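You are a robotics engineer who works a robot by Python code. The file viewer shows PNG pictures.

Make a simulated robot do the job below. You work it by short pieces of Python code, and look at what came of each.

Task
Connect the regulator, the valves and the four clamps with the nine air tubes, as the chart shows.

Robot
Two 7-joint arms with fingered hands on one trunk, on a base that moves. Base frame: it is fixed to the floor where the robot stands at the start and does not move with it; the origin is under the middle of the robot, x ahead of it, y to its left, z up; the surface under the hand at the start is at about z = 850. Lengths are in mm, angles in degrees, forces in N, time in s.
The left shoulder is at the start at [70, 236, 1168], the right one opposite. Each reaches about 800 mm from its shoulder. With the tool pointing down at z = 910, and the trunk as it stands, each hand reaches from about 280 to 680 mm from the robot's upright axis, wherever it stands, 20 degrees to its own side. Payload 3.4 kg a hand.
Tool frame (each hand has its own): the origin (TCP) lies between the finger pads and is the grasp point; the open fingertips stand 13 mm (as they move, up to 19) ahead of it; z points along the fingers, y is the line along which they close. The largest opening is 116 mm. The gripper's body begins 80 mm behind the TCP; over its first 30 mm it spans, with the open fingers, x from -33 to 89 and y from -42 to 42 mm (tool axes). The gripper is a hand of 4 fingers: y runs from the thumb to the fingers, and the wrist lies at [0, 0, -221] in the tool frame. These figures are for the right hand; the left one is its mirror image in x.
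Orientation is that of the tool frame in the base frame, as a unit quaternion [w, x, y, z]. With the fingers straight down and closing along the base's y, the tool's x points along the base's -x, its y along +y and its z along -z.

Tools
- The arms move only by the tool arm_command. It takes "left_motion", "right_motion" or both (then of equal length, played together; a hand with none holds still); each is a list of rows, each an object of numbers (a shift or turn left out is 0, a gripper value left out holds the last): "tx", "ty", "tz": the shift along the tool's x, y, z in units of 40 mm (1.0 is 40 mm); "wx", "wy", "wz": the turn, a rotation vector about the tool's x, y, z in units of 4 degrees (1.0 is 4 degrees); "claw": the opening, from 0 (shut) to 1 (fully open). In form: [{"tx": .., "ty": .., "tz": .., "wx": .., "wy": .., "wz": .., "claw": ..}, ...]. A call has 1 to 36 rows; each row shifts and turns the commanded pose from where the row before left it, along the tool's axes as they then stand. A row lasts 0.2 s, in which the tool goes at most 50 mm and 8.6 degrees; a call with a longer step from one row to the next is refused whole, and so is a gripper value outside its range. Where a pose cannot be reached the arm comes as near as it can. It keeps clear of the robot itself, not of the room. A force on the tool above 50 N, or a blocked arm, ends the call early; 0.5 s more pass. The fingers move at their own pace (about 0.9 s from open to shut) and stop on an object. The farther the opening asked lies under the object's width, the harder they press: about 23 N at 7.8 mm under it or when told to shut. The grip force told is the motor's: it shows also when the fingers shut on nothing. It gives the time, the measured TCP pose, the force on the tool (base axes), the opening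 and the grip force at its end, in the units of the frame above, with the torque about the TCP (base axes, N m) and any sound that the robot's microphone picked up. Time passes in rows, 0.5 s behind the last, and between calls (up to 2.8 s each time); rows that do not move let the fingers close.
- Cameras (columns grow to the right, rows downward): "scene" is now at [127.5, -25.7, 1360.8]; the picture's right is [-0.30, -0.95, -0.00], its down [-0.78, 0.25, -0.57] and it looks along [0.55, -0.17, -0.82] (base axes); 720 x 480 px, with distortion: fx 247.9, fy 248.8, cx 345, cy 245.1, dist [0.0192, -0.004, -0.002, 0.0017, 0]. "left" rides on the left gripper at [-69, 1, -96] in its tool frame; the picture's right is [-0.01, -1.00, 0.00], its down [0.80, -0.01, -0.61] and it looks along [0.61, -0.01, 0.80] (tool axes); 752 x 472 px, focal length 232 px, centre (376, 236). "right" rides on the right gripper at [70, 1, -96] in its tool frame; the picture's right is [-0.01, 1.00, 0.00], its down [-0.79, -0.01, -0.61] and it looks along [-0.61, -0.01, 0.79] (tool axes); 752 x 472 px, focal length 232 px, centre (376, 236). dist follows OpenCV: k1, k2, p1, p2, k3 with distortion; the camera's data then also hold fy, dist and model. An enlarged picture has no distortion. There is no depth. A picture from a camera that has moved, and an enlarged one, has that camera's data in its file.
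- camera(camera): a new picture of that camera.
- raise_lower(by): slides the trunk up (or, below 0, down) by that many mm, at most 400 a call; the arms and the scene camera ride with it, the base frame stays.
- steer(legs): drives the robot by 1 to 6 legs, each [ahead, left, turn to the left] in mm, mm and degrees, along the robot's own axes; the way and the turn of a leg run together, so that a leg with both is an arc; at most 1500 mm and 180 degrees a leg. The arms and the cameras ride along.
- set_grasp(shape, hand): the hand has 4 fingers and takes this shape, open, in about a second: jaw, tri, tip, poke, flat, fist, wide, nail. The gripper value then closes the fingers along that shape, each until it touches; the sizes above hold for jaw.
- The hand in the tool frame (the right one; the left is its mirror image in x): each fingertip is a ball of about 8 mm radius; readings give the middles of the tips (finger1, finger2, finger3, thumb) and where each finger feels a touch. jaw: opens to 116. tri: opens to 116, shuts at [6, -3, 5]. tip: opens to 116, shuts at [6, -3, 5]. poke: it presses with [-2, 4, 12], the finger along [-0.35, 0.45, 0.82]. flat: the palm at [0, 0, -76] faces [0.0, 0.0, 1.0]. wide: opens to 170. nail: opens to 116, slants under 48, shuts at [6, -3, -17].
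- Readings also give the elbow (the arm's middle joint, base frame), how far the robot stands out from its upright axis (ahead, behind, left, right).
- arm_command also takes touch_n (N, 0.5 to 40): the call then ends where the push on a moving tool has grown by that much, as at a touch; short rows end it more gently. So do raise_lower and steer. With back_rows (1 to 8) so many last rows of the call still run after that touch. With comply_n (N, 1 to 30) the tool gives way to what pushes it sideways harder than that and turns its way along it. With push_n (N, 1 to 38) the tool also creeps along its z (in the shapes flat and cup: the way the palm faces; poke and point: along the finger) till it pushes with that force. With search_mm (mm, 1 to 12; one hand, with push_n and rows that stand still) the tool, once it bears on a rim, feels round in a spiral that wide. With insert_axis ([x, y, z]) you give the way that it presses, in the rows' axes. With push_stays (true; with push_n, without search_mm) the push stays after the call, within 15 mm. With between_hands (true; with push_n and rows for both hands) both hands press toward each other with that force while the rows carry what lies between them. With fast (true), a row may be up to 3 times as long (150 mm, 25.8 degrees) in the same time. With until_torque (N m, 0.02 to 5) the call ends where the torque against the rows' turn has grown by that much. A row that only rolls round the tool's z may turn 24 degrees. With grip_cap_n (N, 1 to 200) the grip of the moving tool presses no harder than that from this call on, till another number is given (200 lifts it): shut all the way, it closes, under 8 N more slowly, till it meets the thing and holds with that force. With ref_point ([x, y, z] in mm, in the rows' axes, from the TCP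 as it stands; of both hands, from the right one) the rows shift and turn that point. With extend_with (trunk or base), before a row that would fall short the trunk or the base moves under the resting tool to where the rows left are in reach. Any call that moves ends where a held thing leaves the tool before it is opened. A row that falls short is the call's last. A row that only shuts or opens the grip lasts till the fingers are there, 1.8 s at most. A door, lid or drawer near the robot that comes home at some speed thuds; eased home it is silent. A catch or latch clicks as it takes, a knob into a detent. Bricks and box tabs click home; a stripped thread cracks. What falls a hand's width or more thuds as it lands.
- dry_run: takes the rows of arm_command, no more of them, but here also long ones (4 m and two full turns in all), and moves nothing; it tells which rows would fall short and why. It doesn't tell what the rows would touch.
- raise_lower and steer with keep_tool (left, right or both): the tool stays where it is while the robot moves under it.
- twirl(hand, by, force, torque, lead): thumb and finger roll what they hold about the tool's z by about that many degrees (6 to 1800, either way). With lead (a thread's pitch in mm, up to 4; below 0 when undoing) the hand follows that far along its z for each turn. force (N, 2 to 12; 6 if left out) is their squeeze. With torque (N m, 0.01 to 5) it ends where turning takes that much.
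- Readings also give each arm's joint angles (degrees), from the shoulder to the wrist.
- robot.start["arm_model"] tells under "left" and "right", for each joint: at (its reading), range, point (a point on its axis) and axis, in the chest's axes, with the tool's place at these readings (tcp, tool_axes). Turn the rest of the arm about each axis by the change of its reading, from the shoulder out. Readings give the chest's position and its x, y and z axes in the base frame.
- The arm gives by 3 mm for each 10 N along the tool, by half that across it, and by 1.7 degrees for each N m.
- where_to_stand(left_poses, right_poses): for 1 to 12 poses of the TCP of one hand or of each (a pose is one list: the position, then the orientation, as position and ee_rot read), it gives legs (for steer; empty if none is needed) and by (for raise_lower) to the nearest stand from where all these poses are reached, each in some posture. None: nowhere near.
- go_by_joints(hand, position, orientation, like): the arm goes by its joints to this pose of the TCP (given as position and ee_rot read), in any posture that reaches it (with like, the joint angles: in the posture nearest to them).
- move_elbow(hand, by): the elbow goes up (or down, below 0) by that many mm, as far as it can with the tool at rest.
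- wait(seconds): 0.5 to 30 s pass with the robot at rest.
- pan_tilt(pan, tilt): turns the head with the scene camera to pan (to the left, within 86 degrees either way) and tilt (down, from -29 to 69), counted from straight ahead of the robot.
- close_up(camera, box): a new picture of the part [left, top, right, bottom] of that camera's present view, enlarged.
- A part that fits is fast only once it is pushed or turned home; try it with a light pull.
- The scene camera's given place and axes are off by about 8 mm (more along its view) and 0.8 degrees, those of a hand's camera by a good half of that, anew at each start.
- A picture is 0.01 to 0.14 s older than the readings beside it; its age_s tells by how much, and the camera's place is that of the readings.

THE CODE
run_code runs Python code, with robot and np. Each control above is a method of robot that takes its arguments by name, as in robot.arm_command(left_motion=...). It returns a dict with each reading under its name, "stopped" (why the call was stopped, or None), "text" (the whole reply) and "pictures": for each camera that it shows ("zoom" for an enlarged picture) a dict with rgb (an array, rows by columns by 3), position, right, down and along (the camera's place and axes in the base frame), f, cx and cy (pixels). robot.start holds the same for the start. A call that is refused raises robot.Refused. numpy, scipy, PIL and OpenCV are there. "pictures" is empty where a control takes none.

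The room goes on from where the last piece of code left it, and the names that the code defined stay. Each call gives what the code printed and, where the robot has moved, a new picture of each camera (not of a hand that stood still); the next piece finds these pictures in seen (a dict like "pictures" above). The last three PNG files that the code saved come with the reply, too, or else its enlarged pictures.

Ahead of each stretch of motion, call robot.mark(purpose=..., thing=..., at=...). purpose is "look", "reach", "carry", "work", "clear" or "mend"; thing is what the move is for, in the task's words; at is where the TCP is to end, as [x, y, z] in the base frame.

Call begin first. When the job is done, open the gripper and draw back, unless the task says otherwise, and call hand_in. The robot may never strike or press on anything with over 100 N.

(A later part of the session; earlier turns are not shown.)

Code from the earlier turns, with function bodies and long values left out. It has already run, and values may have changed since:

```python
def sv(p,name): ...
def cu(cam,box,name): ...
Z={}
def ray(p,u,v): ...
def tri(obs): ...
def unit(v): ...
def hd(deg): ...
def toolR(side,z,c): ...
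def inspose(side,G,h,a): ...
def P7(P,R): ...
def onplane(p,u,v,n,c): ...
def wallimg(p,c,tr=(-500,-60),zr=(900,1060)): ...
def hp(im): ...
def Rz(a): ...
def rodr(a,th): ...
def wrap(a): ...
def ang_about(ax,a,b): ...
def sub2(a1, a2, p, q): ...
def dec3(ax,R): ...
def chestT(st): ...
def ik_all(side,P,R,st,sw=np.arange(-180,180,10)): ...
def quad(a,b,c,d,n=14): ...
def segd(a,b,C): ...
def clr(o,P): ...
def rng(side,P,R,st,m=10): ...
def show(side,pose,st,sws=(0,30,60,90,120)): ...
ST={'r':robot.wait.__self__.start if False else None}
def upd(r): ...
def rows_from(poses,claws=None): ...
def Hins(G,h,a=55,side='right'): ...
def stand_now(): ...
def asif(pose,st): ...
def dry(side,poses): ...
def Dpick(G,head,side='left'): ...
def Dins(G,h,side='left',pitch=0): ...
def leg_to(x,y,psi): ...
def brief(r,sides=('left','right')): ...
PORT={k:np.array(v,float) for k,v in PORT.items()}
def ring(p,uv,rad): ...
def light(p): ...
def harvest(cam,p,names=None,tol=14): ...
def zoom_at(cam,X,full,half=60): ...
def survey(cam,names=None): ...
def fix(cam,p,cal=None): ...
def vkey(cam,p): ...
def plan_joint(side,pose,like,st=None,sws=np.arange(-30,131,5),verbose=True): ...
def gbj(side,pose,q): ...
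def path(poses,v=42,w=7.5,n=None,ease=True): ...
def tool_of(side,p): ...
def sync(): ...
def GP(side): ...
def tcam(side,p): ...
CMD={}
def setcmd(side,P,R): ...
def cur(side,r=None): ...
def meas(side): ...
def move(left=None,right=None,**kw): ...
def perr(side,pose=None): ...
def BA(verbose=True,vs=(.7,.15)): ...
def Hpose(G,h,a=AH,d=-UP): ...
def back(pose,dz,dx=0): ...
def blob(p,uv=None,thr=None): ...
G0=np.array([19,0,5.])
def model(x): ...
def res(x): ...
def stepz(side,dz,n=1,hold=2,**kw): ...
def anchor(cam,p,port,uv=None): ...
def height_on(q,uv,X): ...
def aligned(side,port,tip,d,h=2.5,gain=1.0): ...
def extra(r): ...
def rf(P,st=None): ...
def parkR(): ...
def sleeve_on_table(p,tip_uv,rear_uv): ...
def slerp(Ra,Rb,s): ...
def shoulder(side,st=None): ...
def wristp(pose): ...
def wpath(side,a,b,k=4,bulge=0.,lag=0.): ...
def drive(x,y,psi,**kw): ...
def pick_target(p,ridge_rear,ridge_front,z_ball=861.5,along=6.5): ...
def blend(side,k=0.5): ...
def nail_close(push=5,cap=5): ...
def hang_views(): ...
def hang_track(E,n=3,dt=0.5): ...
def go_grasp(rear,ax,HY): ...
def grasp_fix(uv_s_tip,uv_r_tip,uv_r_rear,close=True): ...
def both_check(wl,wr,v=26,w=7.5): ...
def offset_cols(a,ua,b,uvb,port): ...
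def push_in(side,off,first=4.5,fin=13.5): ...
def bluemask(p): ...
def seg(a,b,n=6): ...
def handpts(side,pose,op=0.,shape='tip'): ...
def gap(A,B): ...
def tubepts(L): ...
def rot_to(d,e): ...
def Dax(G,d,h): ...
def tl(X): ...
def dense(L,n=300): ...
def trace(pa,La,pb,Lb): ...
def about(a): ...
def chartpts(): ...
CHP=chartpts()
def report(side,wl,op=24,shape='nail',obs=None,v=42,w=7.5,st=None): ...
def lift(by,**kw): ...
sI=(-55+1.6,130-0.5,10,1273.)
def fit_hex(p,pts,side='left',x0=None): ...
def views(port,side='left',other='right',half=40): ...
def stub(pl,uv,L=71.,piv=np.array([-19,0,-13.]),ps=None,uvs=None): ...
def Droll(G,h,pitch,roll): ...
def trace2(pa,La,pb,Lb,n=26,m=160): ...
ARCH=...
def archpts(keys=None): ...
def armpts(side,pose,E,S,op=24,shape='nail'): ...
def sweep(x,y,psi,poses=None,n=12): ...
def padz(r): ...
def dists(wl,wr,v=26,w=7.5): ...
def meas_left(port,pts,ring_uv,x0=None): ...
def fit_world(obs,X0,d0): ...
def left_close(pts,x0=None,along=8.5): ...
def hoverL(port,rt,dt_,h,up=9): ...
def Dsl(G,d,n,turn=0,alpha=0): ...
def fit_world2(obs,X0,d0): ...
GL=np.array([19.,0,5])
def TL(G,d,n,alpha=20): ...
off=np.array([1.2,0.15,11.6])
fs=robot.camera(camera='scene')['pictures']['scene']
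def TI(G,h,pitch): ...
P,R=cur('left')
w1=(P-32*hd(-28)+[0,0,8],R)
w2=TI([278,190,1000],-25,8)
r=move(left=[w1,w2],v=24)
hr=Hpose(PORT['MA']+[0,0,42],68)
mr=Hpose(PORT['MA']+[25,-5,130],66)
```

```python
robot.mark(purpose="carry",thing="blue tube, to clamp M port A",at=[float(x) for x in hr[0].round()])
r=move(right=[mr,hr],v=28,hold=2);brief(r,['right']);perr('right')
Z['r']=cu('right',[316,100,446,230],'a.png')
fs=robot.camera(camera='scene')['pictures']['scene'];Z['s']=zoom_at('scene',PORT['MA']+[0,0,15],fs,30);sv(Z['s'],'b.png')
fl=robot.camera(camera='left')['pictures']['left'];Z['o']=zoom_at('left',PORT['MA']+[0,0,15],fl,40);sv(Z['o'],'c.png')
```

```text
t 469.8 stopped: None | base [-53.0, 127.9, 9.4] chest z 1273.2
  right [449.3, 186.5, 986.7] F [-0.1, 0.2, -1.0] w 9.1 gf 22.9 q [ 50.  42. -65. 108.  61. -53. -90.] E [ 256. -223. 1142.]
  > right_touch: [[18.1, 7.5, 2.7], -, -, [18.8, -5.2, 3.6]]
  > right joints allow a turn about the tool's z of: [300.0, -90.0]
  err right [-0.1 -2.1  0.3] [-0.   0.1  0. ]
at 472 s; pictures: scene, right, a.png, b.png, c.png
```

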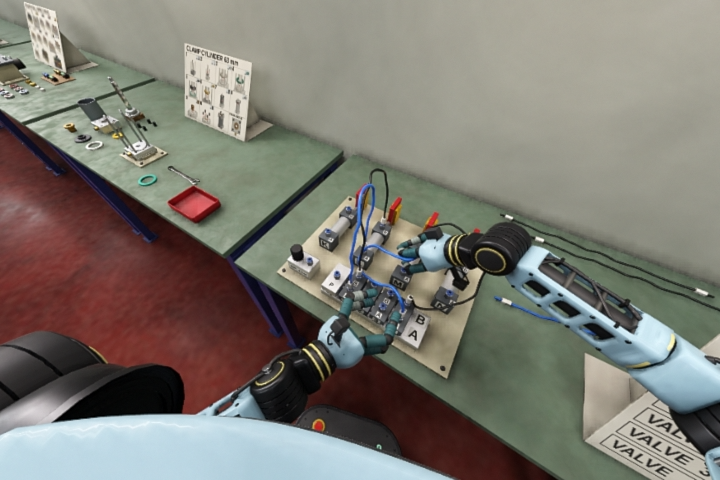

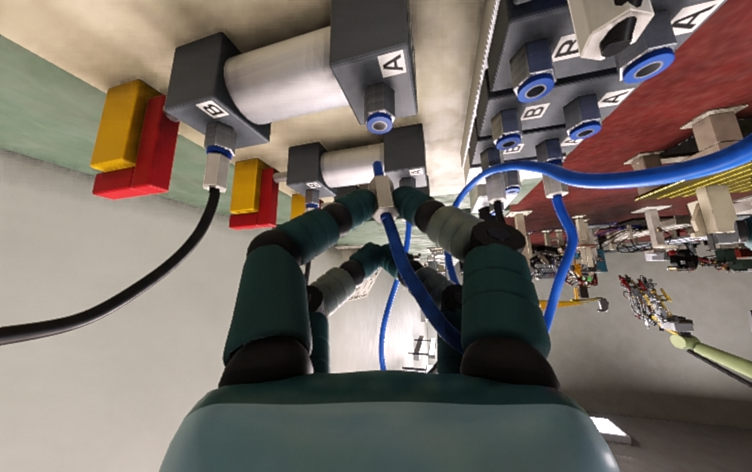

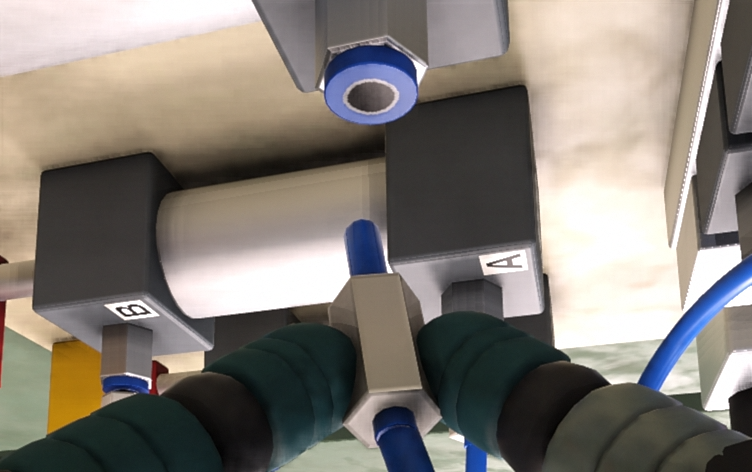

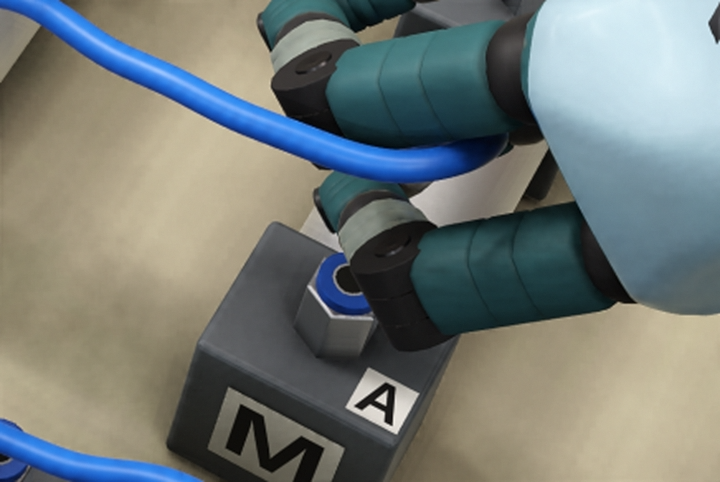

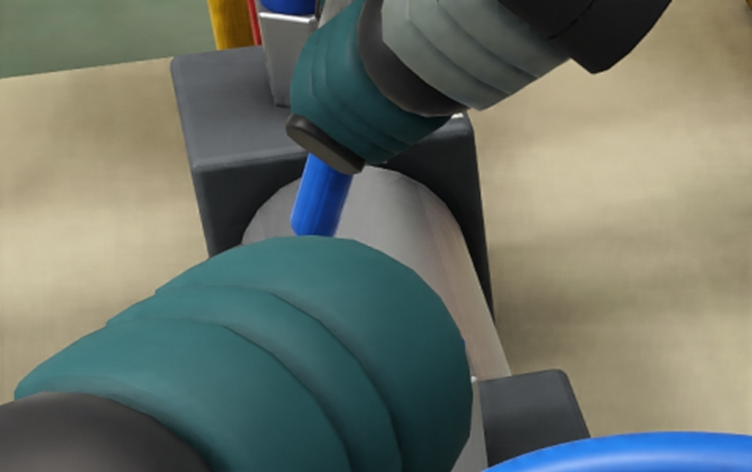

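```python
robot.mark(purpose="clear",thing="left hand, opened into the shape for the next tube",at=[float(x) for x in cur('left')[0].round()])
r=upd(robot.set_grasp(shape='nail',hand='left'))
Z['r']=cu('right',[316,100,446,230],'a.png')
fl=robot.camera(camera='left')['pictures']['left'];Z['o']=zoom_at('left',PORT['MA']+[0,0,20],fl,40);sv(Z['o'],'b.png')
```

```text
at 474 s; pictures: scene, left, a.png, b.png
```

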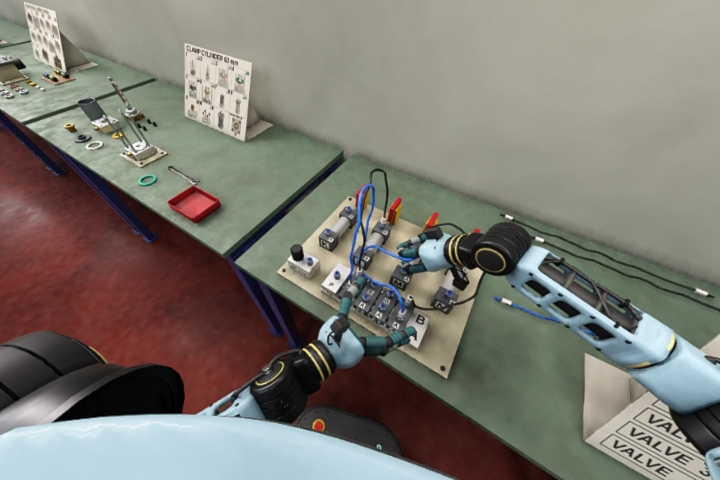

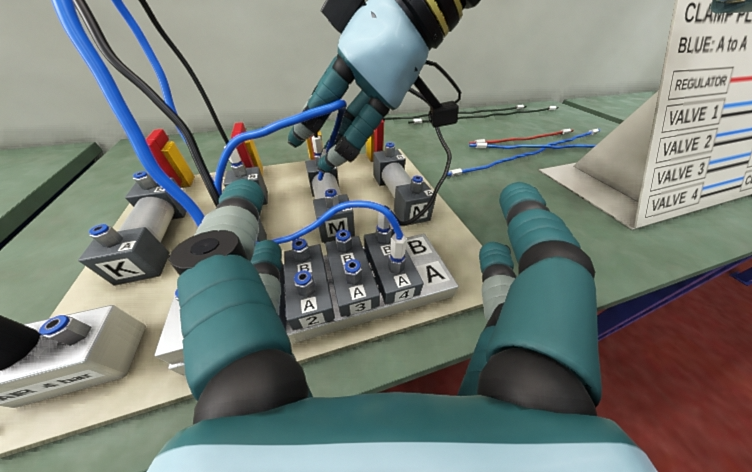

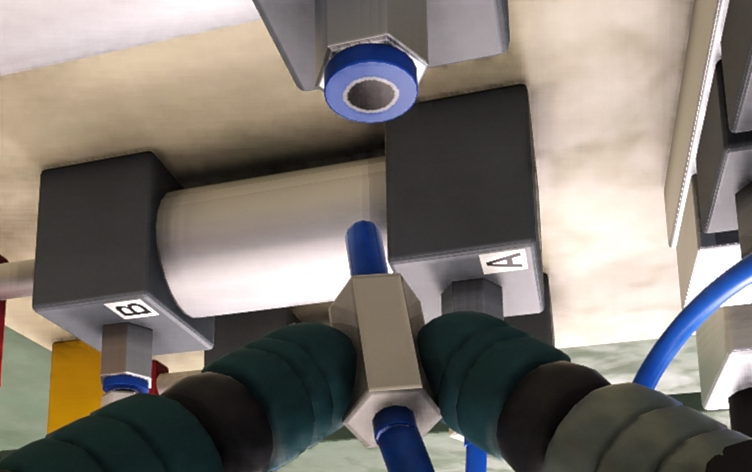

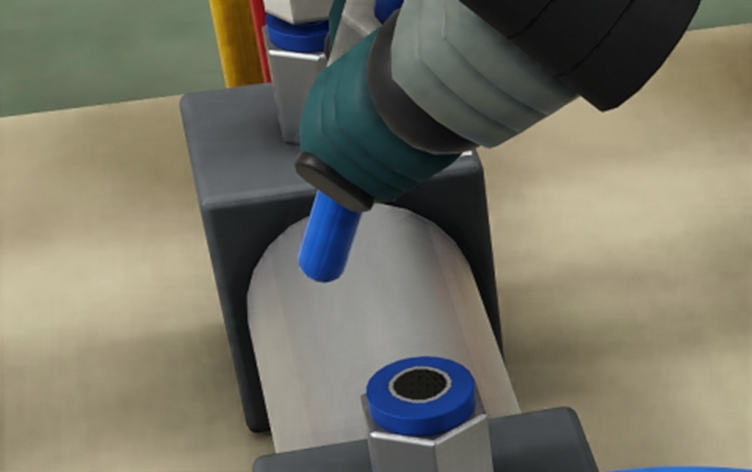

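```python
def line_dir(a,ua1,ua2,b,ub1,ub2):
    n1=np.cross(ray(a,*ua1)[1],ray(a,*ua2)[1]);n2=np.cross(ray(b,*ub1)[1],ray(b,*ub2)[1]);d=unit(np.cross(n1,n2));d=d if d[2]<0 else -d
    print('dir',d.round(3),'tilt',np.degrees(np.arccos(-d[2])).round(1));return d
a=anchor('right',Z['r'],'MA',(371,95));b=anchor('left',Z['o'],'MA',(420,384))
tip,e=tri([(a,362,230),(b,321,267)]);print(tip-PORT['MA'],e)
d=line_dir(a,(362,230),(394,418),b,(321,267),(338,205))
d2=line_dir(a,(362,230),(394,418),b,(321,267),(390,5))
P,R=meas('right');print('pinch->tip',unit(tip-(P+R@G0)),np.linalg.norm(tip-(P+R@G0)))
dd=unit(d+d2)
al=aligned('right','MA',tip,dd,h=3.5);print(al[0],al[1][:,2],np.degrees(np.arcsin(al[1][2,2])))
move(right=[al],dryonly=True)
H=handpts('right',al,9);print('low',(H[0][:,2]-H[1]).min(), 'cam',al[0]+al[1]@np.array([70,0,-96]),gap(H,archpts(['4B'])))
```

```text
[ 5.56  9.24 16.7 ] [0.19, 0.19]
dir [ 0.23  0.29 -0.93] tilt 22.0
dir [ 0.23  0.29 -0.93] tilt 21.6
pinch->tip [ 0.2   0.39 -0.9 ] 28.797607071897374
[453.57 191.46 970.33] [ 0.05  0.37 -0.93] -68.12298848001566
4 rows; every row is in reach
right fingertips at the last pose, as now bent (base frame): [[435.0, 181.0, 962.0], [456.0, 209.0, 976.0], [465.0, 206.0, 975.0], [454.0, 172.0, 962.0]]
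low 948.5719994353602 cam [ 420.67   96.98 1034.42] 53.117132578282764
at 477 s; pictures: scene
```

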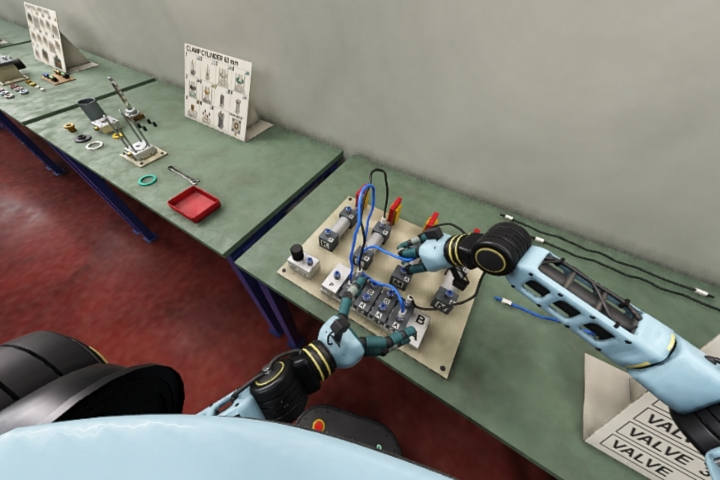

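```python
r=move(right=[al],v=10,w=6,hold=2);brief(r,['right']);perr('right')
Z['r']=cu('right',[316,110,446,220],'a.png')
fl=robot.camera(camera='left')['pictures']['left'];Z['o']=zoom_at('left',PORT['MA']+[0,0,14],fl,36);sv(Z['o'],'b.png')
```

```text
t 482.1 stopped: None | base [-53.0, 127.9, 9.5] chest z 1273.1
  right [454.7, 191.6, 970.6] F [0.8, 0.8, 0.9] w 9.1 gf 22.7 q [ 60.  29. -69.  92.  70. -75. -90.] E [ 297. -160. 1158.]
  > right_touch: [[18.4, 6.5, 3.1], -, -, [17.6, -5.2, 3.1]]
  > right joints allow a turn about the tool's z of: [290.0, -80.0]
  err right [1.1 0.1 0.3] [-0.  -0.2  0. ]
at 483 s; pictures: scene, right, a.png, b.png
```

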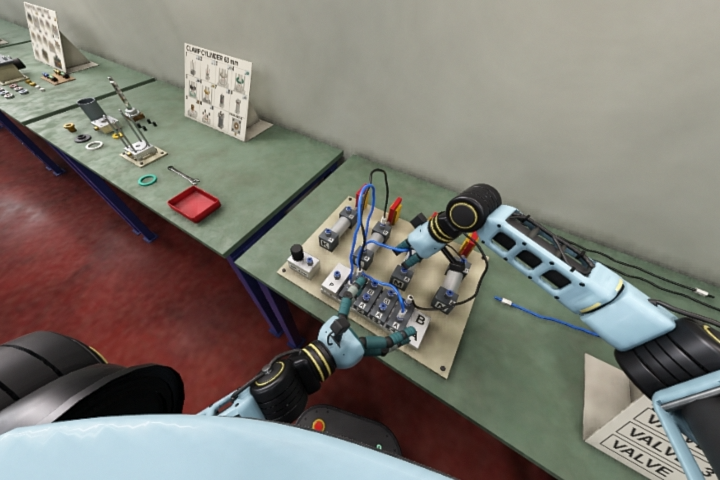

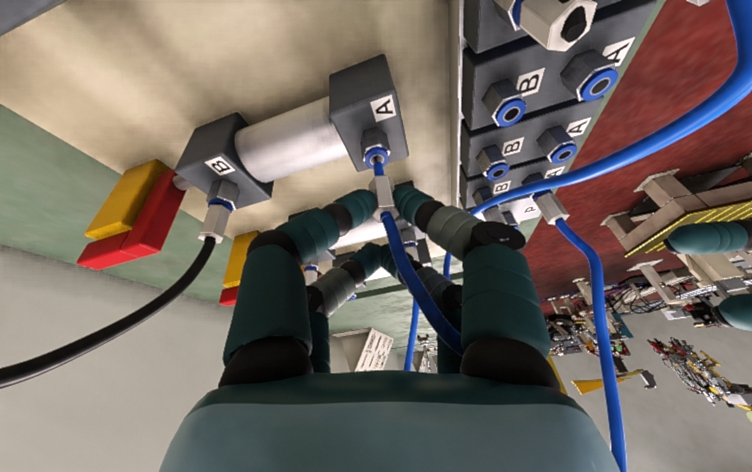

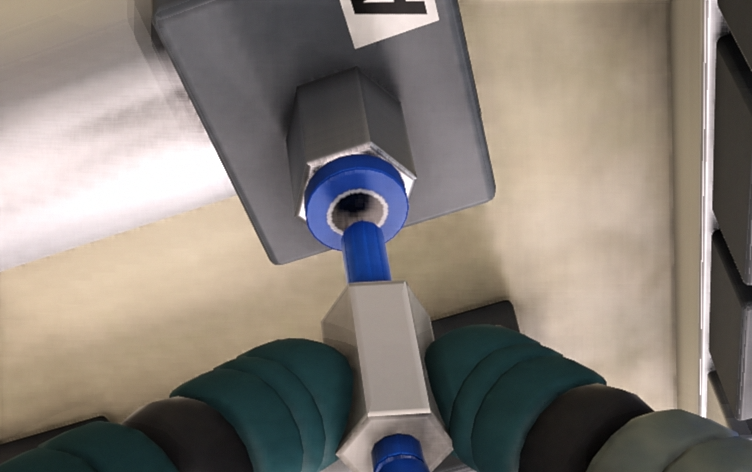

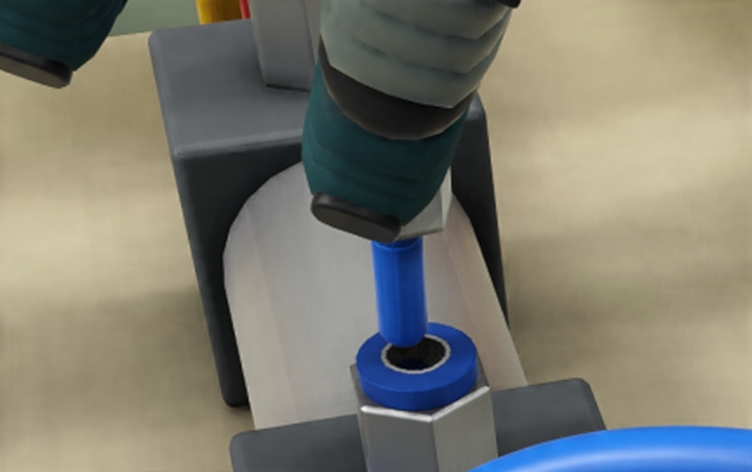

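```python
a=anchor('right',Z['r'],'MA',(357,211));b=anchor('left',Z['o'],'MA',(416,352))
tip,e=tri([(a,363,235),(b,403,333)]);print(tip-PORT['MA'],e)
d=line_dir(a,(363,235),(397,448),b,(403,333),(397,245))
```

```text
[0.02 1.35 3.2 ] [0.19, 0.19]
dir [ 0.02  0.06 -1.  ] tilt 3.7
at 483 s; pictures: none, as the robot has not moved
```

```python
off=tip-PORT['MA']
robot.mark(purpose="work",thing="blue tube, into clamp M port A",at=[float(x) for x in (cur('right')[0]-off-[0,0,14]).round()])
r=push_in('right',off)
Z['r']=cu('right',[336,135,426,205],'a.png')
fl=robot.camera(camera='left')['pictures']['left'];Z['o']=zoom_at('left',PORT['MA']+[0,0,14],fl,36);sv(Z['o'],'b.png')
```

```text
enter None [453.2, 187.7, 964.0] [1.5, 0.4, 3.7]
 home stopped in row 9 (righ [453.9, 190.0, 951.8] [0.2, 1.6, 4.9] hand depth 15.3 gf 22.9 ["stopped in row 9 (right hand): the force on the tool changed by as much as was asked; the commanded pose now lies on the row's line, as far along as the tool got"]
at 487 s; pictures: scene, right, a.png, b.png
```

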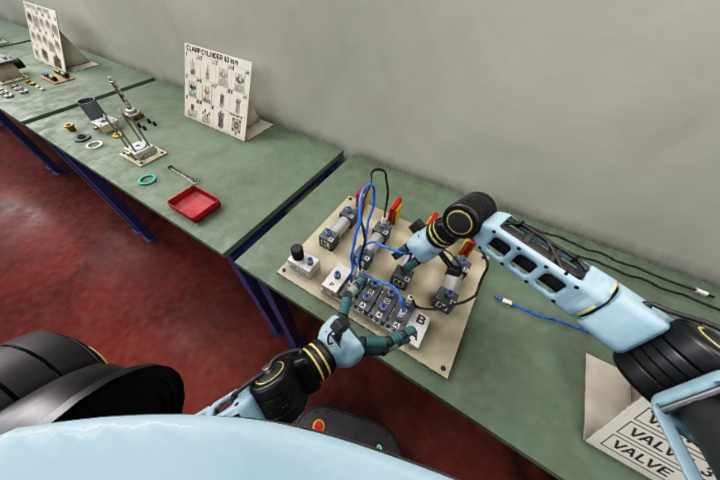

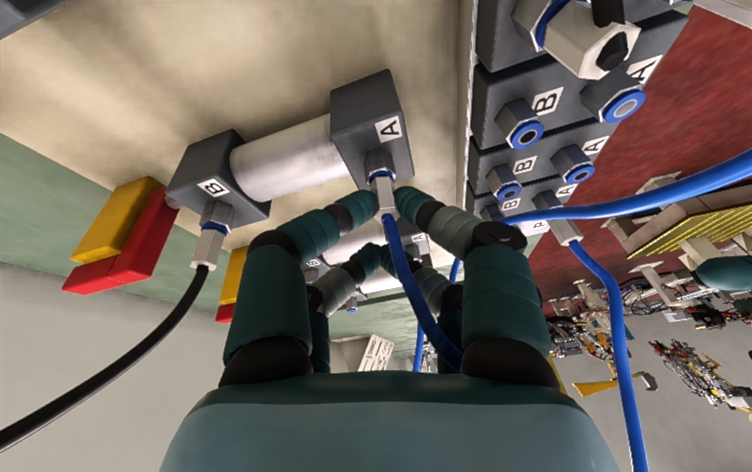

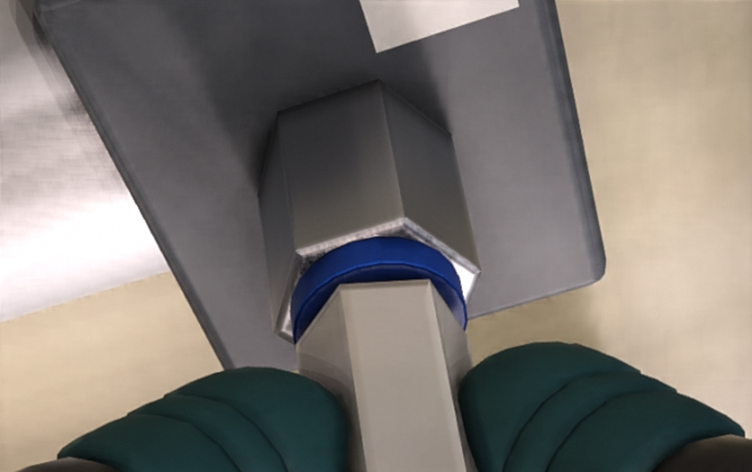

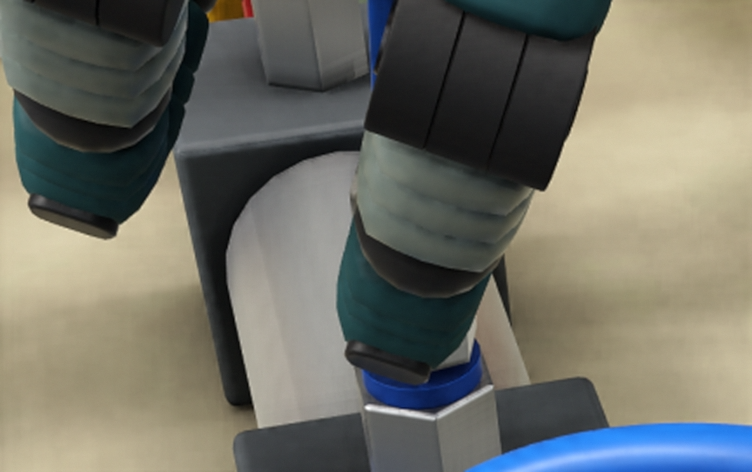

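```python
P,R=cur('right')
w1=(P-60*R[:,2],R);w2=(P-110*R[:,2]-45*hd(70),R)
robot.mark(purpose="clear",thing="blue tube at clamp M port A",at=[float(x) for x in w2[0].round()])
r=upd(robot.arm_command(right_motion=[{"claw":50/116},{"tz":0}]))
r=move(right=[w1,w2],v=22,touch_n=None) if False else move(right=[w1,w2],v=22)
brief(r,['right'])
fl=robot.camera(camera='left')['pictures']['left'];sv(fl,'a.png');Z['o']=zoom_at('left',PORT['MA']+[0,0,14],fl,36);sv(Z['o'],'b.png')
```

```text
t 491.4 stopped: None | base [-53.0, 127.9, 9.4] chest z 1272.9
  right [431.1, 105.5, 1054.3] F [0.2, -0.4, 0.0] w 50.7 gf 0.0 q [ 63.  46. -61. 110.  81. -83. -89.] E [ 278. -237. 1192.]
  > right joints allow a turn about the tool's z of: [260.0, -80.0]
at 492 s; pictures: scene, right, a.png, b.png
```

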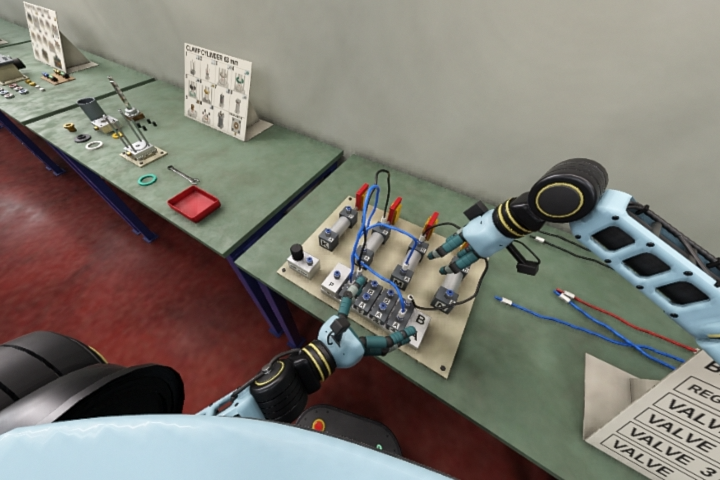

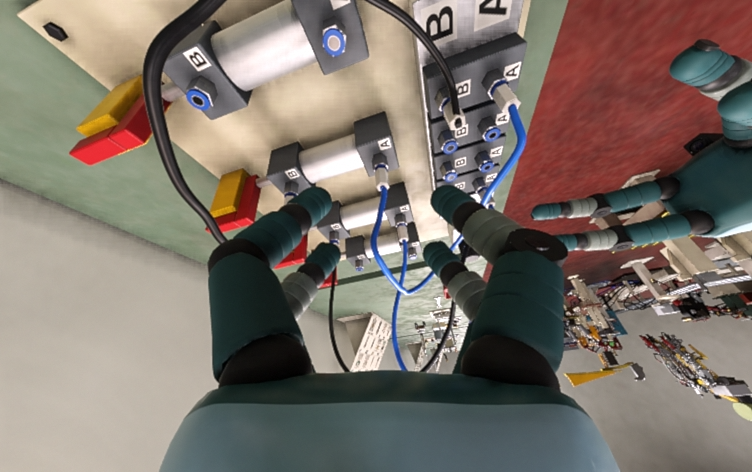

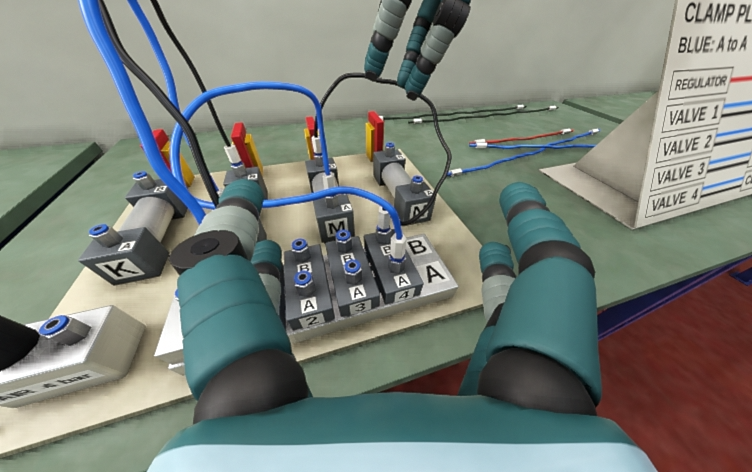

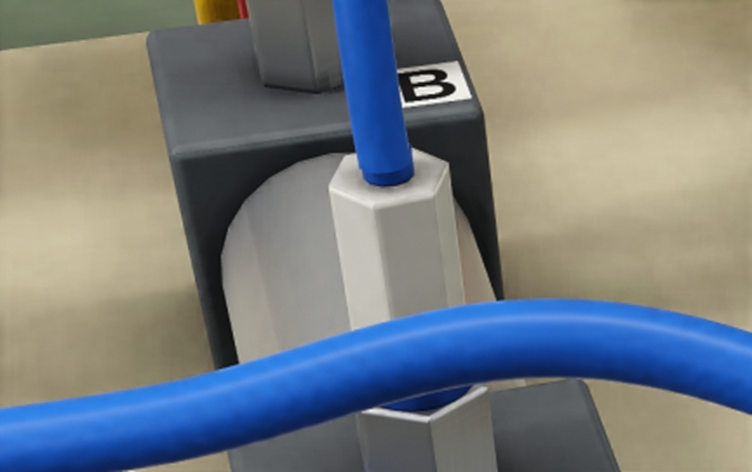

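```python
fr=robot.camera(camera='right')['pictures']['right'];fs=robot.camera(camera='scene')['pictures']['scene'];fl=robot.camera(camera='left')['pictures']['left']
Z['r']=cu('right',[350,0,560,200],'a.png')
Z['s']=cu('scene',[320,160,510,340],'b.png')
Z['o']=cu('left',[340,150,480,270],'c.png')
print(ARCH)
```

```text
{'1B': array([[ 381.74,  277.74,  949.9 ],
       [ 380.  ,  277.  ,  985.  ],
       [ 396.  ,  281.  , 1016.  ],
       [ 419.  ,  293.  , 1055.  ],
       [ 443.  ,  306.  , 1091.  ],
       [ 470.  ,  308.  , 1115.  ],
       [ 510.  ,  305.  , 1125.  ],
       [ 555.  ,  295.  , 1080.  ],
       [ 572.  ,  285.  , 1000.  ],
       [ 572.07,  283.08,  952.92]]), '1A': array([[ 340.11,  283.25,  949.93],
       [ 344.  ,  286.  , 1003.  ],
       [ 355.  ,  291.  , 1042.  ],
       [ 372.  ,  292.  , 1086.  ],
       [ 410.  ,  296.  , 1135.  ],
       [ 446.  ,  304.  , 1148.  ],
       [ 490.  ,  298.  , 1110.  ],
       [ 495.  ,  295.  , 1040.  ],
       [ 465.  ,  297.  ,  980.  ],
       [ 460.95,  297.58,  952.94]]), '4B': array([[ 361.13,  143.89,  954.79],
       [ 362.48,  112.77,  920.49],
       [ 370.84,   81.92,  932.05],
       [ 392.65,   52.14,  934.66],
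       [ 414.53,   24.12,  940.61],
       [ 443.94,    6.27,  951.34],
       [ 466.03,   10.42,  981.42],
       [ 487.89,   16.34, 1007.7 ],
       [ 511.37,   37.23, 1019.87],
       [ 527.98,   65.65, 1026.68],
       [ 545.53,   97.61, 1029.21],
       [ 554.56,  130.68, 1016.34],
       [ 560.12,  157.32,  977.04]])}
at 492 s; pictures: a.png, b.png, c.png
```

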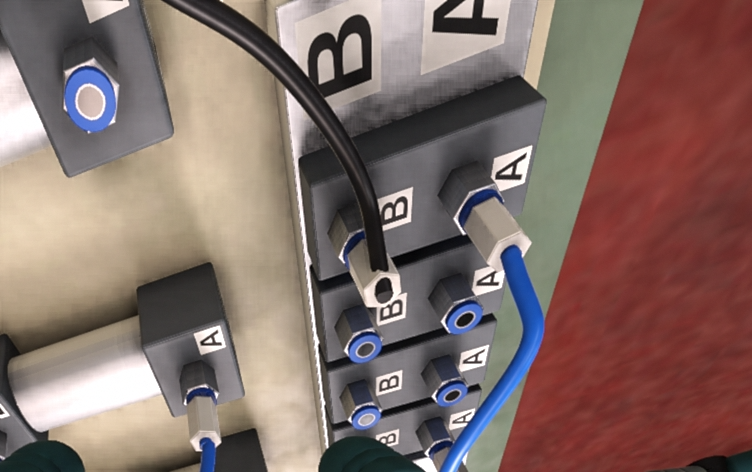

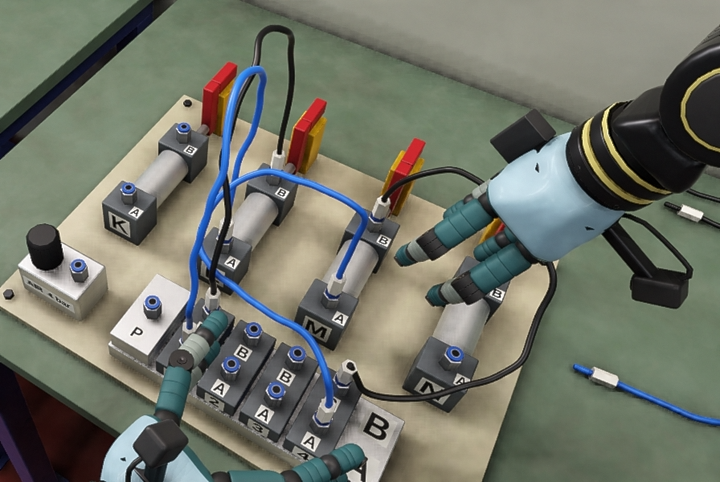

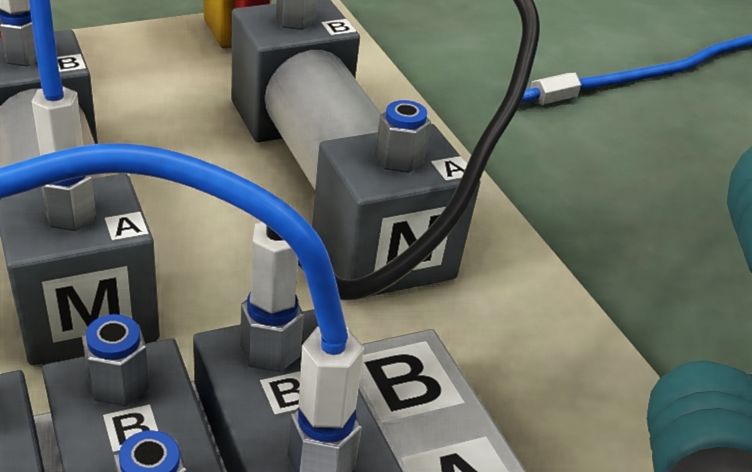

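```python
Z['s']=cu('scene',[335,205,445,320],'a.png')
Z['o']=cu('left',[150,60,430,260],'b.png')
Z['r']=cu('right',[340,70,560,330],'c.png')
```

```text
at 492 s; pictures: a.png, b.png, c.png
```

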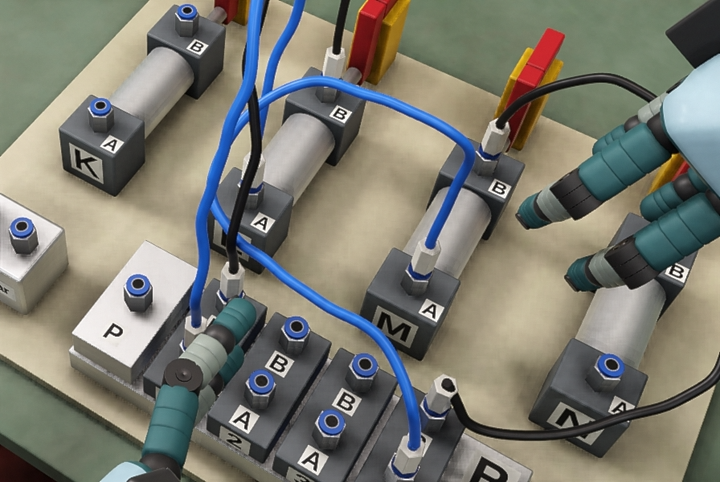

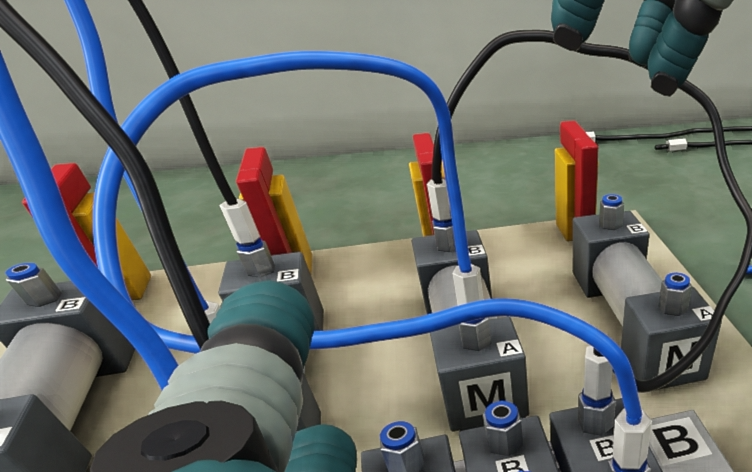

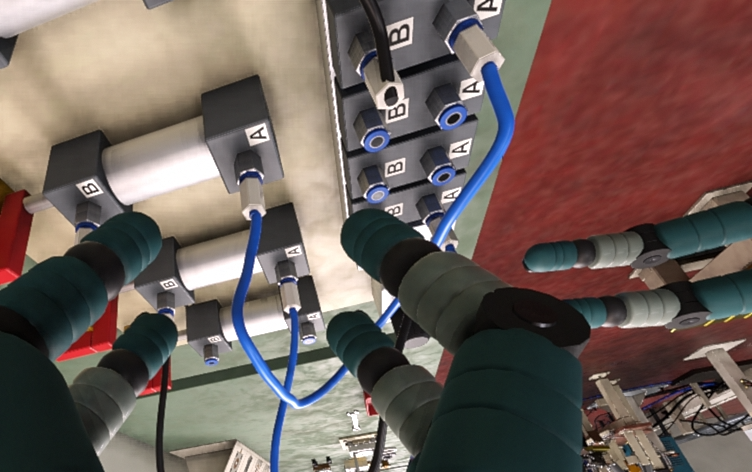

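```python
S_=fix('scene',Z['s']);L_=fix('left',Z['o']);R_=fix('right',Z['r'])
Ls=[(414,447),(410,400),(390,352),(368,327),(330,308),(285,280),(245,250),(220,222),(214,190),(222,155),(240,122),(275,92),(315,80),(370,95),(430,118),(465,140),(468,165),(450,205),(430,246)]
Ll=[(634,420),(626,375),(600,338),(555,314),(505,308),(440,324),(380,336),(315,340),(250,343),(190,343),(140,325),(112,275),(104,220),(115,160),(160,100),(230,68),(310,60),(390,66),(432,88),(448,140),(456,210),(464,270)]
Lr=[(490,65),(505,100),(505,135),(480,180),(445,228),(400,295),(370,338),(340,375),(302,404),(275,385),(245,345),(237,312),(247,265),(257,212)]
T1=trace2(S_,Ls,L_,Ll,n=24);T2=trace2(S_,Ls,R_,Lr,n=24)
s=np.r_[0,np.cumsum(np.linalg.norm(np.diff(T1,axis=0),axis=1))]
for i in range(24): print(i,int(s[i]),T1[i].round(),T2[i].round())
```

```text
0 0 [324. 149. 945.] [321. 149. 950.]
1 29 [326. 157. 974.] [325. 157. 977.]
2 48 [335. 167. 987.] [335. 167. 987.]
3 65 [347. 179. 989.] [345. 179. 992.]
4 84 [358. 195. 985.] [353. 194. 992.]
5 103 [361. 213. 983.] [358. 212. 987.]
6 122 [365. 231. 981.] [363. 230. 984.]
7 140 [369. 249. 983.] [370. 249. 981.]
8 159 [374. 268. 984.] [377. 268. 979.]
9 180 [384. 286. 984.] [387. 287. 979.]
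10 200 [396. 299. 991.] [400. 299. 986.]
11 220 [415. 303. 998.] [416. 304. 997.]
12 240 [ 433.  303. 1006.] [ 430.  302. 1009.]
13 260 [ 445.  294. 1020.] [ 444.  294. 1021.]
14 279 [ 459.  283. 1027.] [ 456.  282. 1031.]
15 298 [ 465.  267. 1035.] [ 462.  266. 1038.]
16 319 [ 462.  247. 1041.] [ 462.  247. 1039.]
17 338 [ 462.  228. 1041.] [ 461.  228. 1041.]
18 357 [ 462.  209. 1039.] [ 458.  209. 1044.]
19 375 [ 462.  191. 1036.] [ 458.  192. 1040.]
20 393 [ 460.  177. 1025.] [ 461.  177. 1024.]
21 423 [461. 175. 996.] [ 457.  175. 1001.]
22 448 [456. 176. 971.] [450. 176. 980.]
23 471 [447. 178. 950.] [443. 178. 954.]
at 492 s; pictures: none, as the robot has not moved
```

```python
ARCH['4A']=0.5*(T1+T2)
def mkst(x,y,psi,z=1273): return (x,y,psi,z)
G4=np.array([851,-94,861.5])+9*hd(83)
for st in [mkst(95,-110,-42),mkst(95,-130,-50),mkst(100,-150,-55),mkst(105,-130,-45)]:
    print(st,'wrist',np.linalg.norm(wristp(Dpick(G4,83))-shoulder('left',st)).round(), 'axis to table edge',round((230+0.135*st[1]-st[0])*0.99))
    show('left',Dpick(G4,83),st,(30,60,90))
print('2B left');
for h in (5,15,25):
    p=TI(PORT['2B']+[0,0,15],h,25);print(h,'gap 1A',gap(handpts('left',p,12),archpts(['1A','1B'])).round());show('left',p,sI,(0,30,60))
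print('NB right')
for h in (70,85,100):
    p=Hpose(PORT['NB']+[0,0,15],h);print(h,'gap 4B',gap(handpts('right',p,12),archpts(['4B'])).round(),'chart',gap(handpts('right',p,12),CHP).round());show('right',p,sI,(30,60,90))
print(ST['r']['text'])
```

```text
(95, -110, -42, 1273) wrist 597.0 axis to table edge 119
(95, -130, -50, 1273) wrist 573.0 axis to table edge 116
    30 [ 43.  40.   0.  29.  28. -81.   8.] E [ 561.  -41. 1139.] clr 188
    60 [ 46.  48. -31.  29.  56. -76.  13.] E [ 569.  -26. 1154.] clr 200
    60 [  46.   48.  -31.   29. -124.   76. -167.] E [ 569.  -26. 1154.] clr 200
    90 [ 55.  53. -67.  29.  85. -69.  16.] E [ 577.  -21. 1175.] clr 207
    90 [  55.   53.  -67.   29.  -95.   69. -164.] E [ 577.  -21. 1175.] clr 207
(100, -150, -55, 1273) wrist 557.0 axis to table edge 109
    30 [ 25.  44.  18.  43.  28. -86.   7.] E [ 554.  -44. 1111.] clr 166
    60 [ 24.  55.  -9.  43.  55. -79.  15.] E [ 567.  -15. 1138.] clr 183
    60 [  24.   55.   -9.   43. -125.   79. -165.] E [ 567.  -15. 1138.] clr 183
    90 [ 34.  66. -46.  43.  82. -70.  19.] E [ 583.   -6. 1175.] clr 192
    90 [  34.   66.  -46.   43.  -98.   70. -161.] E [ 583.   -6. 1175.] clr 192
(105, -130, -45, 1273) wrist 576.0 axis to table edge 106
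    30 [ 49.  35.  -7.  25.  28. -79.   9.] E [ 564.  -35. 1147.] clr 200
    30 [  49.   35.   -7.   25. -152.   79. -171.] E [ 564.  -35. 1147.] clr 200
    60 [ 53.  41. -39.  25.  57. -75.  14.] E [ 571.  -24. 1159.] clr 210
    60 [  53.   41.  -39.   25. -123.   75. -166.] E [ 571.  -24. 1159.] clr 210
    90 [ 60.  45. -73.  25.  85. -69.  16.] E [ 578.  -20. 1175.] clr 216
    90 [  60.   45.  -73.   25.  -95.   69. -164.] E [ 578.  -20. 1175.] clr 216
2B left
5 gap 1A -3.0
    0 [-10.  10. -47. 119. -46. -58. 140.] E [ -59.  399. 1001.] clr 87
    0 [-10.  10. -47. 119. 134.  58. -40.] E [ -59.  399. 1001.] clr 87
    30 [ 14.  25. -67. 119. -37. -74. 160.] E [  28.  479. 1025.] clr 111
    30 [ 14.  25. -67. 119. 143.  74. -20.] E [  28.  479. 1025.] clr 111
    60 [ 44.  29. -95. 119. 157.  87.   2.] E [ 124.  513. 1090.] clr 176
15 gap 1A 1.0
    0 [ -5.   7. -52. 114. -55. -69. 150.] E [-37. 383. 998.] clr 84
    0 [ -5.   7. -52. 114. 125.  69. -30.] E [-37. 383. 998.] clr 84
    30 [ 18.  19. -72. 114. -40. -87. 167.] E [  52.  455. 1022.] clr 108
    30 [ 18.  19. -72. 114. 140.  87. -13.] E [  52.  455. 1022.] clr 108
    60 [ 46.  22. -97. 114. 159.  99.   7.] E [ 145.  482. 1088.] clr 174
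25 gap 1A 9.0
    0 [ -1.   2. -55. 108. -60. -79. 157.] E [-15. 362. 999.] clr 85
    0 [ -1.   2. -55. 108. 120.  79. -23.] E [-15. 362. 999.] clr 85
    30 [ 22.  13. -74. 108. -41. -97. 172.] E [  73.  427. 1022.] clr 108
    30 [ 22.  13. -74. 108. 139.  97.  -8.] E [  73.  427. 1022.] clr 108
    60 [  48.   15.  -97.  108.  -17. -109. -168.] E [ 160.  450. 1087.] clr 173
    60 [ 48.  15. -97. 108. 163. 109.  12.] E [ 160.  450. 1087.] clr 173
NB right
70 gap 4B -6.0 chart 141.0
    30 [  27.   25.  -13.   85.   61.  -78. -139.] E [ 209. -174. 1063.] clr 91
    30 [  27.   25.  -13.   85. -119.   78.   41.] E [ 209. -174. 1063.] clr 91
    60 [  39.   44.  -42.   85.   82.  -60. -132.] E [ 230. -237. 1123.] clr 66
    60 [ 39.  44. -42.  85. -98.  60.  48.] E [ 230. -237. 1123.] clr 66
    90 [  67.   54.  -85.   85.  106.  -41. -134.] E [ 258. -260. 1205.] clr 64
    90 [ 67.  54. -85.  85. -74.  41.  46.] E [ 258. -260. 1205.] clr 64
85 gap 4B -9.0 chart 150.0
    30 [  35.   24.  -15.   73.   68.  -86. -155.] E [ 236. -164. 1082.] clr 87
    30 [  35.   24.  -15.   73. -112.   86.   25.] E [ 236. -164. 1082.] clr 87
    60 [  46.   40.  -45.   73.   92.  -69. -153.] E [ 252. -219. 1133.] clr 62
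    60 [ 46.  40. -45.  73. -88.  69.  27.] E [ 252. -219. 1133.] clr 62
    90 [  69.   48.  -85.   73.  120.  -53. -158.] E [ 274. -239. 1204.] clr 62
    90 [ 69.  48. -85.  73. -60.  53.  22.] E [ 274. -239. 1204.] clr 62
100 gap 4B -10.0 chart 172.0
    30 [  44.   22.  -19.   58. -109.   93.    8.] E [ 266. -147. 1108.] clr 94
    60 [  54.   34.  -49.   58.   98.  -80. -171.] E [ 277. -189. 1148.] clr 72
    60 [ 54.  34. -49.  58. -82.  80.   9.] E [ 277. -189. 1148.] clr 72
    90 [ 71.  40. -86.  58. -54.  67.   4.] E [ 294. -204. 1203.] clr 72
time: 491.4
left_position: [276.7, 191.6, 1013.2]
left_ee_rot: [0.643, 0.16, 0.736, -0.141]
left_ft_force: [0.1, -0.3, 0.4]
left_torque: [-0.01, -0.01, 0.0]
left_grip_width: 115.2
left_grip_force: 0.0
left_shape: nail
left_fingertips: [[-19.0, 65.9, 4.6], [18.7, 65.4, 5.1], [19.1, -66.1, 4.4], [-18.7, -65.6, 5.4]]
left_joint angles: [-37.5, 26.1, -36.8, 136.8, -46.7, -13.5, 132.3]
left_elbow: [-175.6, 459.2, 1059.7]
right_position: [431.1, 105.5, 1054.3]
right_ee_rot: [0.125, -0.533, 0.824, 0.143]
right_ft_force: [0.2, -0.4, 0.0]
right_torque: [0.0, -0.01, 0.0]
right_grip_width: 50.7
right_grip_force: 0.0
right_shape: tip
right_fingertips: [[19.1, 33.0, 5.6], [-19.2, 34.0, 4.6], [-18.2, -33.1, 4.7], [18.9, -32.8, 5.0]]
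right_joint angles: [63.3, 46.5, -61.0, 109.7, 81.2, -82.8, -88.9]
right_elbow: [277.8, -237.2, 1192.3]
right joints allow a turn about the tool's z of: [260.0, -80.0]
trunk travel left (down, up): [-780.0, 160.0]
robot x, y, heading: [-53.0, 127.9, 9.4]
stands out: [538.0, 263.0, 412.0, 491.0]
chest position: [-50.8, 129.3, 1272.9]
chest axes: [[0.9856, 0.1693, -0.0012], [-0.1693, 0.9856, 0.0005], [0.0013, -0.0002, 1.0]]
head pan, tilt: [15.0, 52.1]
at 492 s; pictures: none, as the robot has not moved
```

```python
stP=(97,-150,-57,1273)
pre=Dpick(G4+[0,0,135],83)
ready_w=Dpick(G4+[-130,-20,370],70)
ready=asif(ready_w,stP);print(ready[0],ready[1].round(2))
show('left',ready,stand_now(),(0,30,60,90))
P,R=cur('left')
a=(P+[5,5,90],R)
m1=Dins([300,330,1240],15,pitch=25)
m2=Dins([260,560,1255],70,pitch=60)
for wl in ([a,m1,m2,ready],):
    move(left=wl,right=[Hpose([440,20,1200],60),parkR()],dryonly=True)
    report('left',wl,op=40,obs=archpts())
```

```text
[ 172.04  707.   1214.1 ] [[-0.72  0.69  0.  ]
 [ 0.69  0.72  0.  ]
 [ 0.    0.   -1.  ]]
    90 [  47.  110.  -30.   99.  107. -106.   36.] E [-108.  626. 1346.] clr 432
    90 [  47.  110.  -30.   99.  -73.  106. -144.] E [-108.  626. 1346.] clr 432
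33 rows; left hand would fall short: row 2, 3, 4, 5, 6, 7, 8, 9, 10, 11, 12, 13, 14, 15, 16, 17, 18, 19, 20, 22 (row 2: joint 4 at its end (1 is at the shoulder); short by 27.0 mm and 0.0 degrees; another posture of the arm reaches the last pose; with extend_with the robot looks for a place from which the rows are in reach)
left fingertips at the last pose, as now bent (base frame): [[228.0, 743.0, 1200.0], [201.0, 769.0, 1199.0], [110.0, 673.0, 1199.0], [138.0, 647.0, 1200.0]]
right fingertips at the last pose, as now bent (base frame): [[396.0, -65.0, 1332.0], [416.0, -45.0, 1357.0], [462.0, -93.0, 1357.0], [442.0, -112.0, 1332.0]]
[ 276.  191. 1020.] chart 409.0 wrist 261.0 low 994.0 66.0
[ 277.  191. 1043.] chart 414.0 wrist 241.0 low 1017.0 69.0
[ 279.  194. 1084.] chart 424.0 wrist 208.0 low 1059.0 79.0
[ 283.  199. 1123.] chart 434.0 wrist 181.0 low 1098.0 91.0
[ 290.  213. 1156.] chart 445.0 wrist 163.0 low 1132.0 106.0
[ 299.  236. 1189.] chart 464.0 wrist 156.0 low 1165.0 115.0
[ 309.  265. 1217.] chart 488.0 wrist 160.0 low 1194.0 126.0
[ 318.  296. 1238.] chart 513.0 wrist 172.0 low 1217.0 136.0
[ 322.  326. 1249.] chart 537.0 wrist 186.0 low 1229.0 135.0
[ 322.  353. 1250.] chart 560.0 wrist 196.0 low 1231.0 137.0
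[ 319.  384. 1250.] chart 588.0 wrist 204.0 low 1232.0 144.0
[ 314.  417. 1250.] chart 620.0 wrist 213.0 low 1233.0 151.0
[ 308.  451. 1250.] chart 654.0 wrist 225.0 low 1235.0 165.0
[ 300.  485. 1250.] chart 688.0 wrist 240.0 low 1237.0 185.0
[ 292.  516. 1250.] chart 715.0 wrist 258.0 low 1239.0 208.0
[ 283.  544. 1250.] chart 739.0 wrist 278.0 low 1241.0 232.0
[ 275.  567. 1250.] chart 760.0 wrist 300.0 low 1243.0 254.0
[ 268.  584. 1250.] chart 779.0 wrist 322.0 low 1246.0 272.0
[ 262.  597. 1249.] chart 800.0 wrist 321.0 low 1245.0 282.0
[ 256.  610. 1249.] chart 821.0 wrist 323.0 low 1244.0 293.0
[ 249.  622. 1248.] chart 832.0 wrist 327.0 low 1243.0 304.0
[ 243.  634. 1246.] chart 843.0 wrist 333.0 low 1242.0 317.0
[ 237.  645. 1245.] chart 854.0 wrist 341.0 low 1241.0 331.0
[ 231.  655. 1243.] chart 866.0 wrist 349.0 low 1240.0 345.0
[ 224.  665. 1241.] chart 879.0 wrist 358.0 low 1238.0 355.0
[ 218.  673. 1238.] chart 891.0 wrist 368.0 low 1237.0 365.0
[ 212.  681. 1235.] chart 899.0 wrist 378.0 low 1235.0 375.0
[ 206.  688. 1233.] chart 907.0 wrist 387.0 low 1233.0 385.0
[ 200.  694. 1230.] chart 915.0 wrist 396.0 low 1232.0 396.0
[ 193.  699. 1226.] chart 923.0 wrist 403.0 low 1230.0 406.0
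[ 187.  703. 1223.] chart 930.0 wrist 409.0 low 1228.0 417.0
[ 181.  706. 1219.] chart 938.0 wrist 414.0 low 1225.0 427.0
[ 175.  707. 1216.] chart 945.0 wrist 417.0 low 1223.0 424.0
[ 172.  707. 1214.] chart 944.0 wrist 418.0 low 1222.0 422.0
at 492 s; pictures: scene
```

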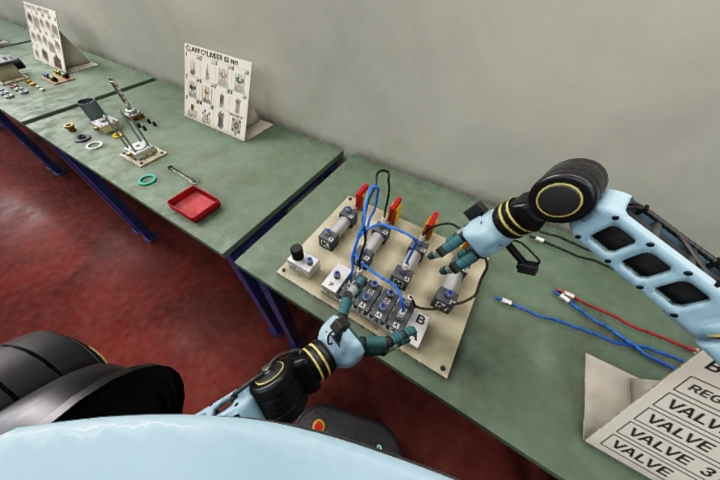

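```python
pl=Dins([400,110,1180],-12,pitch=5)
P,R=cur('left')
wl=[Dins([335,150,1075],-22,pitch=5),pl]
Pr,Rr=cur('right')
wr=[(Pr+[15,-60,110],slerp(Rr,parkR()[1],0.3)),parkR()]
move(left=wl,right=wr,dryonly=True)
report('left',wl,op=40,obs=archpts())
both_check(wl,wr)
sweep(97,-150,-57,poses={'left':pl,'right':parkR()})
print(parkR()[0])
```

```text
10 rows; every row is in reach
left fingertips at the last pose, as now bent (base frame): [[438.0, 171.0, 1210.0], [435.0, 172.0, 1172.0], [408.0, 43.0, 1173.0], [411.0, 42.0, 1211.0]]
right fingertips at the last pose, as now bent (base frame): [[396.0, -65.0, 1332.0], [416.0, -46.0, 1357.0], [462.0, -93.0, 1357.0], [442.0, -112.0, 1332.0]]
[ 276.  191. 1020.] chart 409.0 wrist 261.0 low 994.0 66.0
[ 292.  181. 1032.] chart 397.0 wrist 263.0 low 1005.0 56.0
[ 319.  163. 1056.] chart 377.0 wrist 268.0 low 1026.0 50.0
[ 345.  147. 1084.] chart 360.0 wrist 276.0 low 1049.0 62.0
[ 369.  133. 1114.] chart 344.0 wrist 286.0 low 1078.0 74.0
[ 391.  121. 1147.] chart 330.0 wrist 298.0 low 1111.0 90.0
[ 410.  110. 1181.] chart 319.0 wrist 314.0 low 1146.0 106.0
[ 418.  106. 1197.] chart 315.0 wrist 322.0 low 1162.0 115.0
ends apart max 250 hands apart min 140
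left chart 53.0 loops 119.0 lowest 969.0
right chart 166.0 loops 335.0 lowest 1191.0
[ 428.49  -79.04 1349.33]
at 492 s; pictures: scene
```

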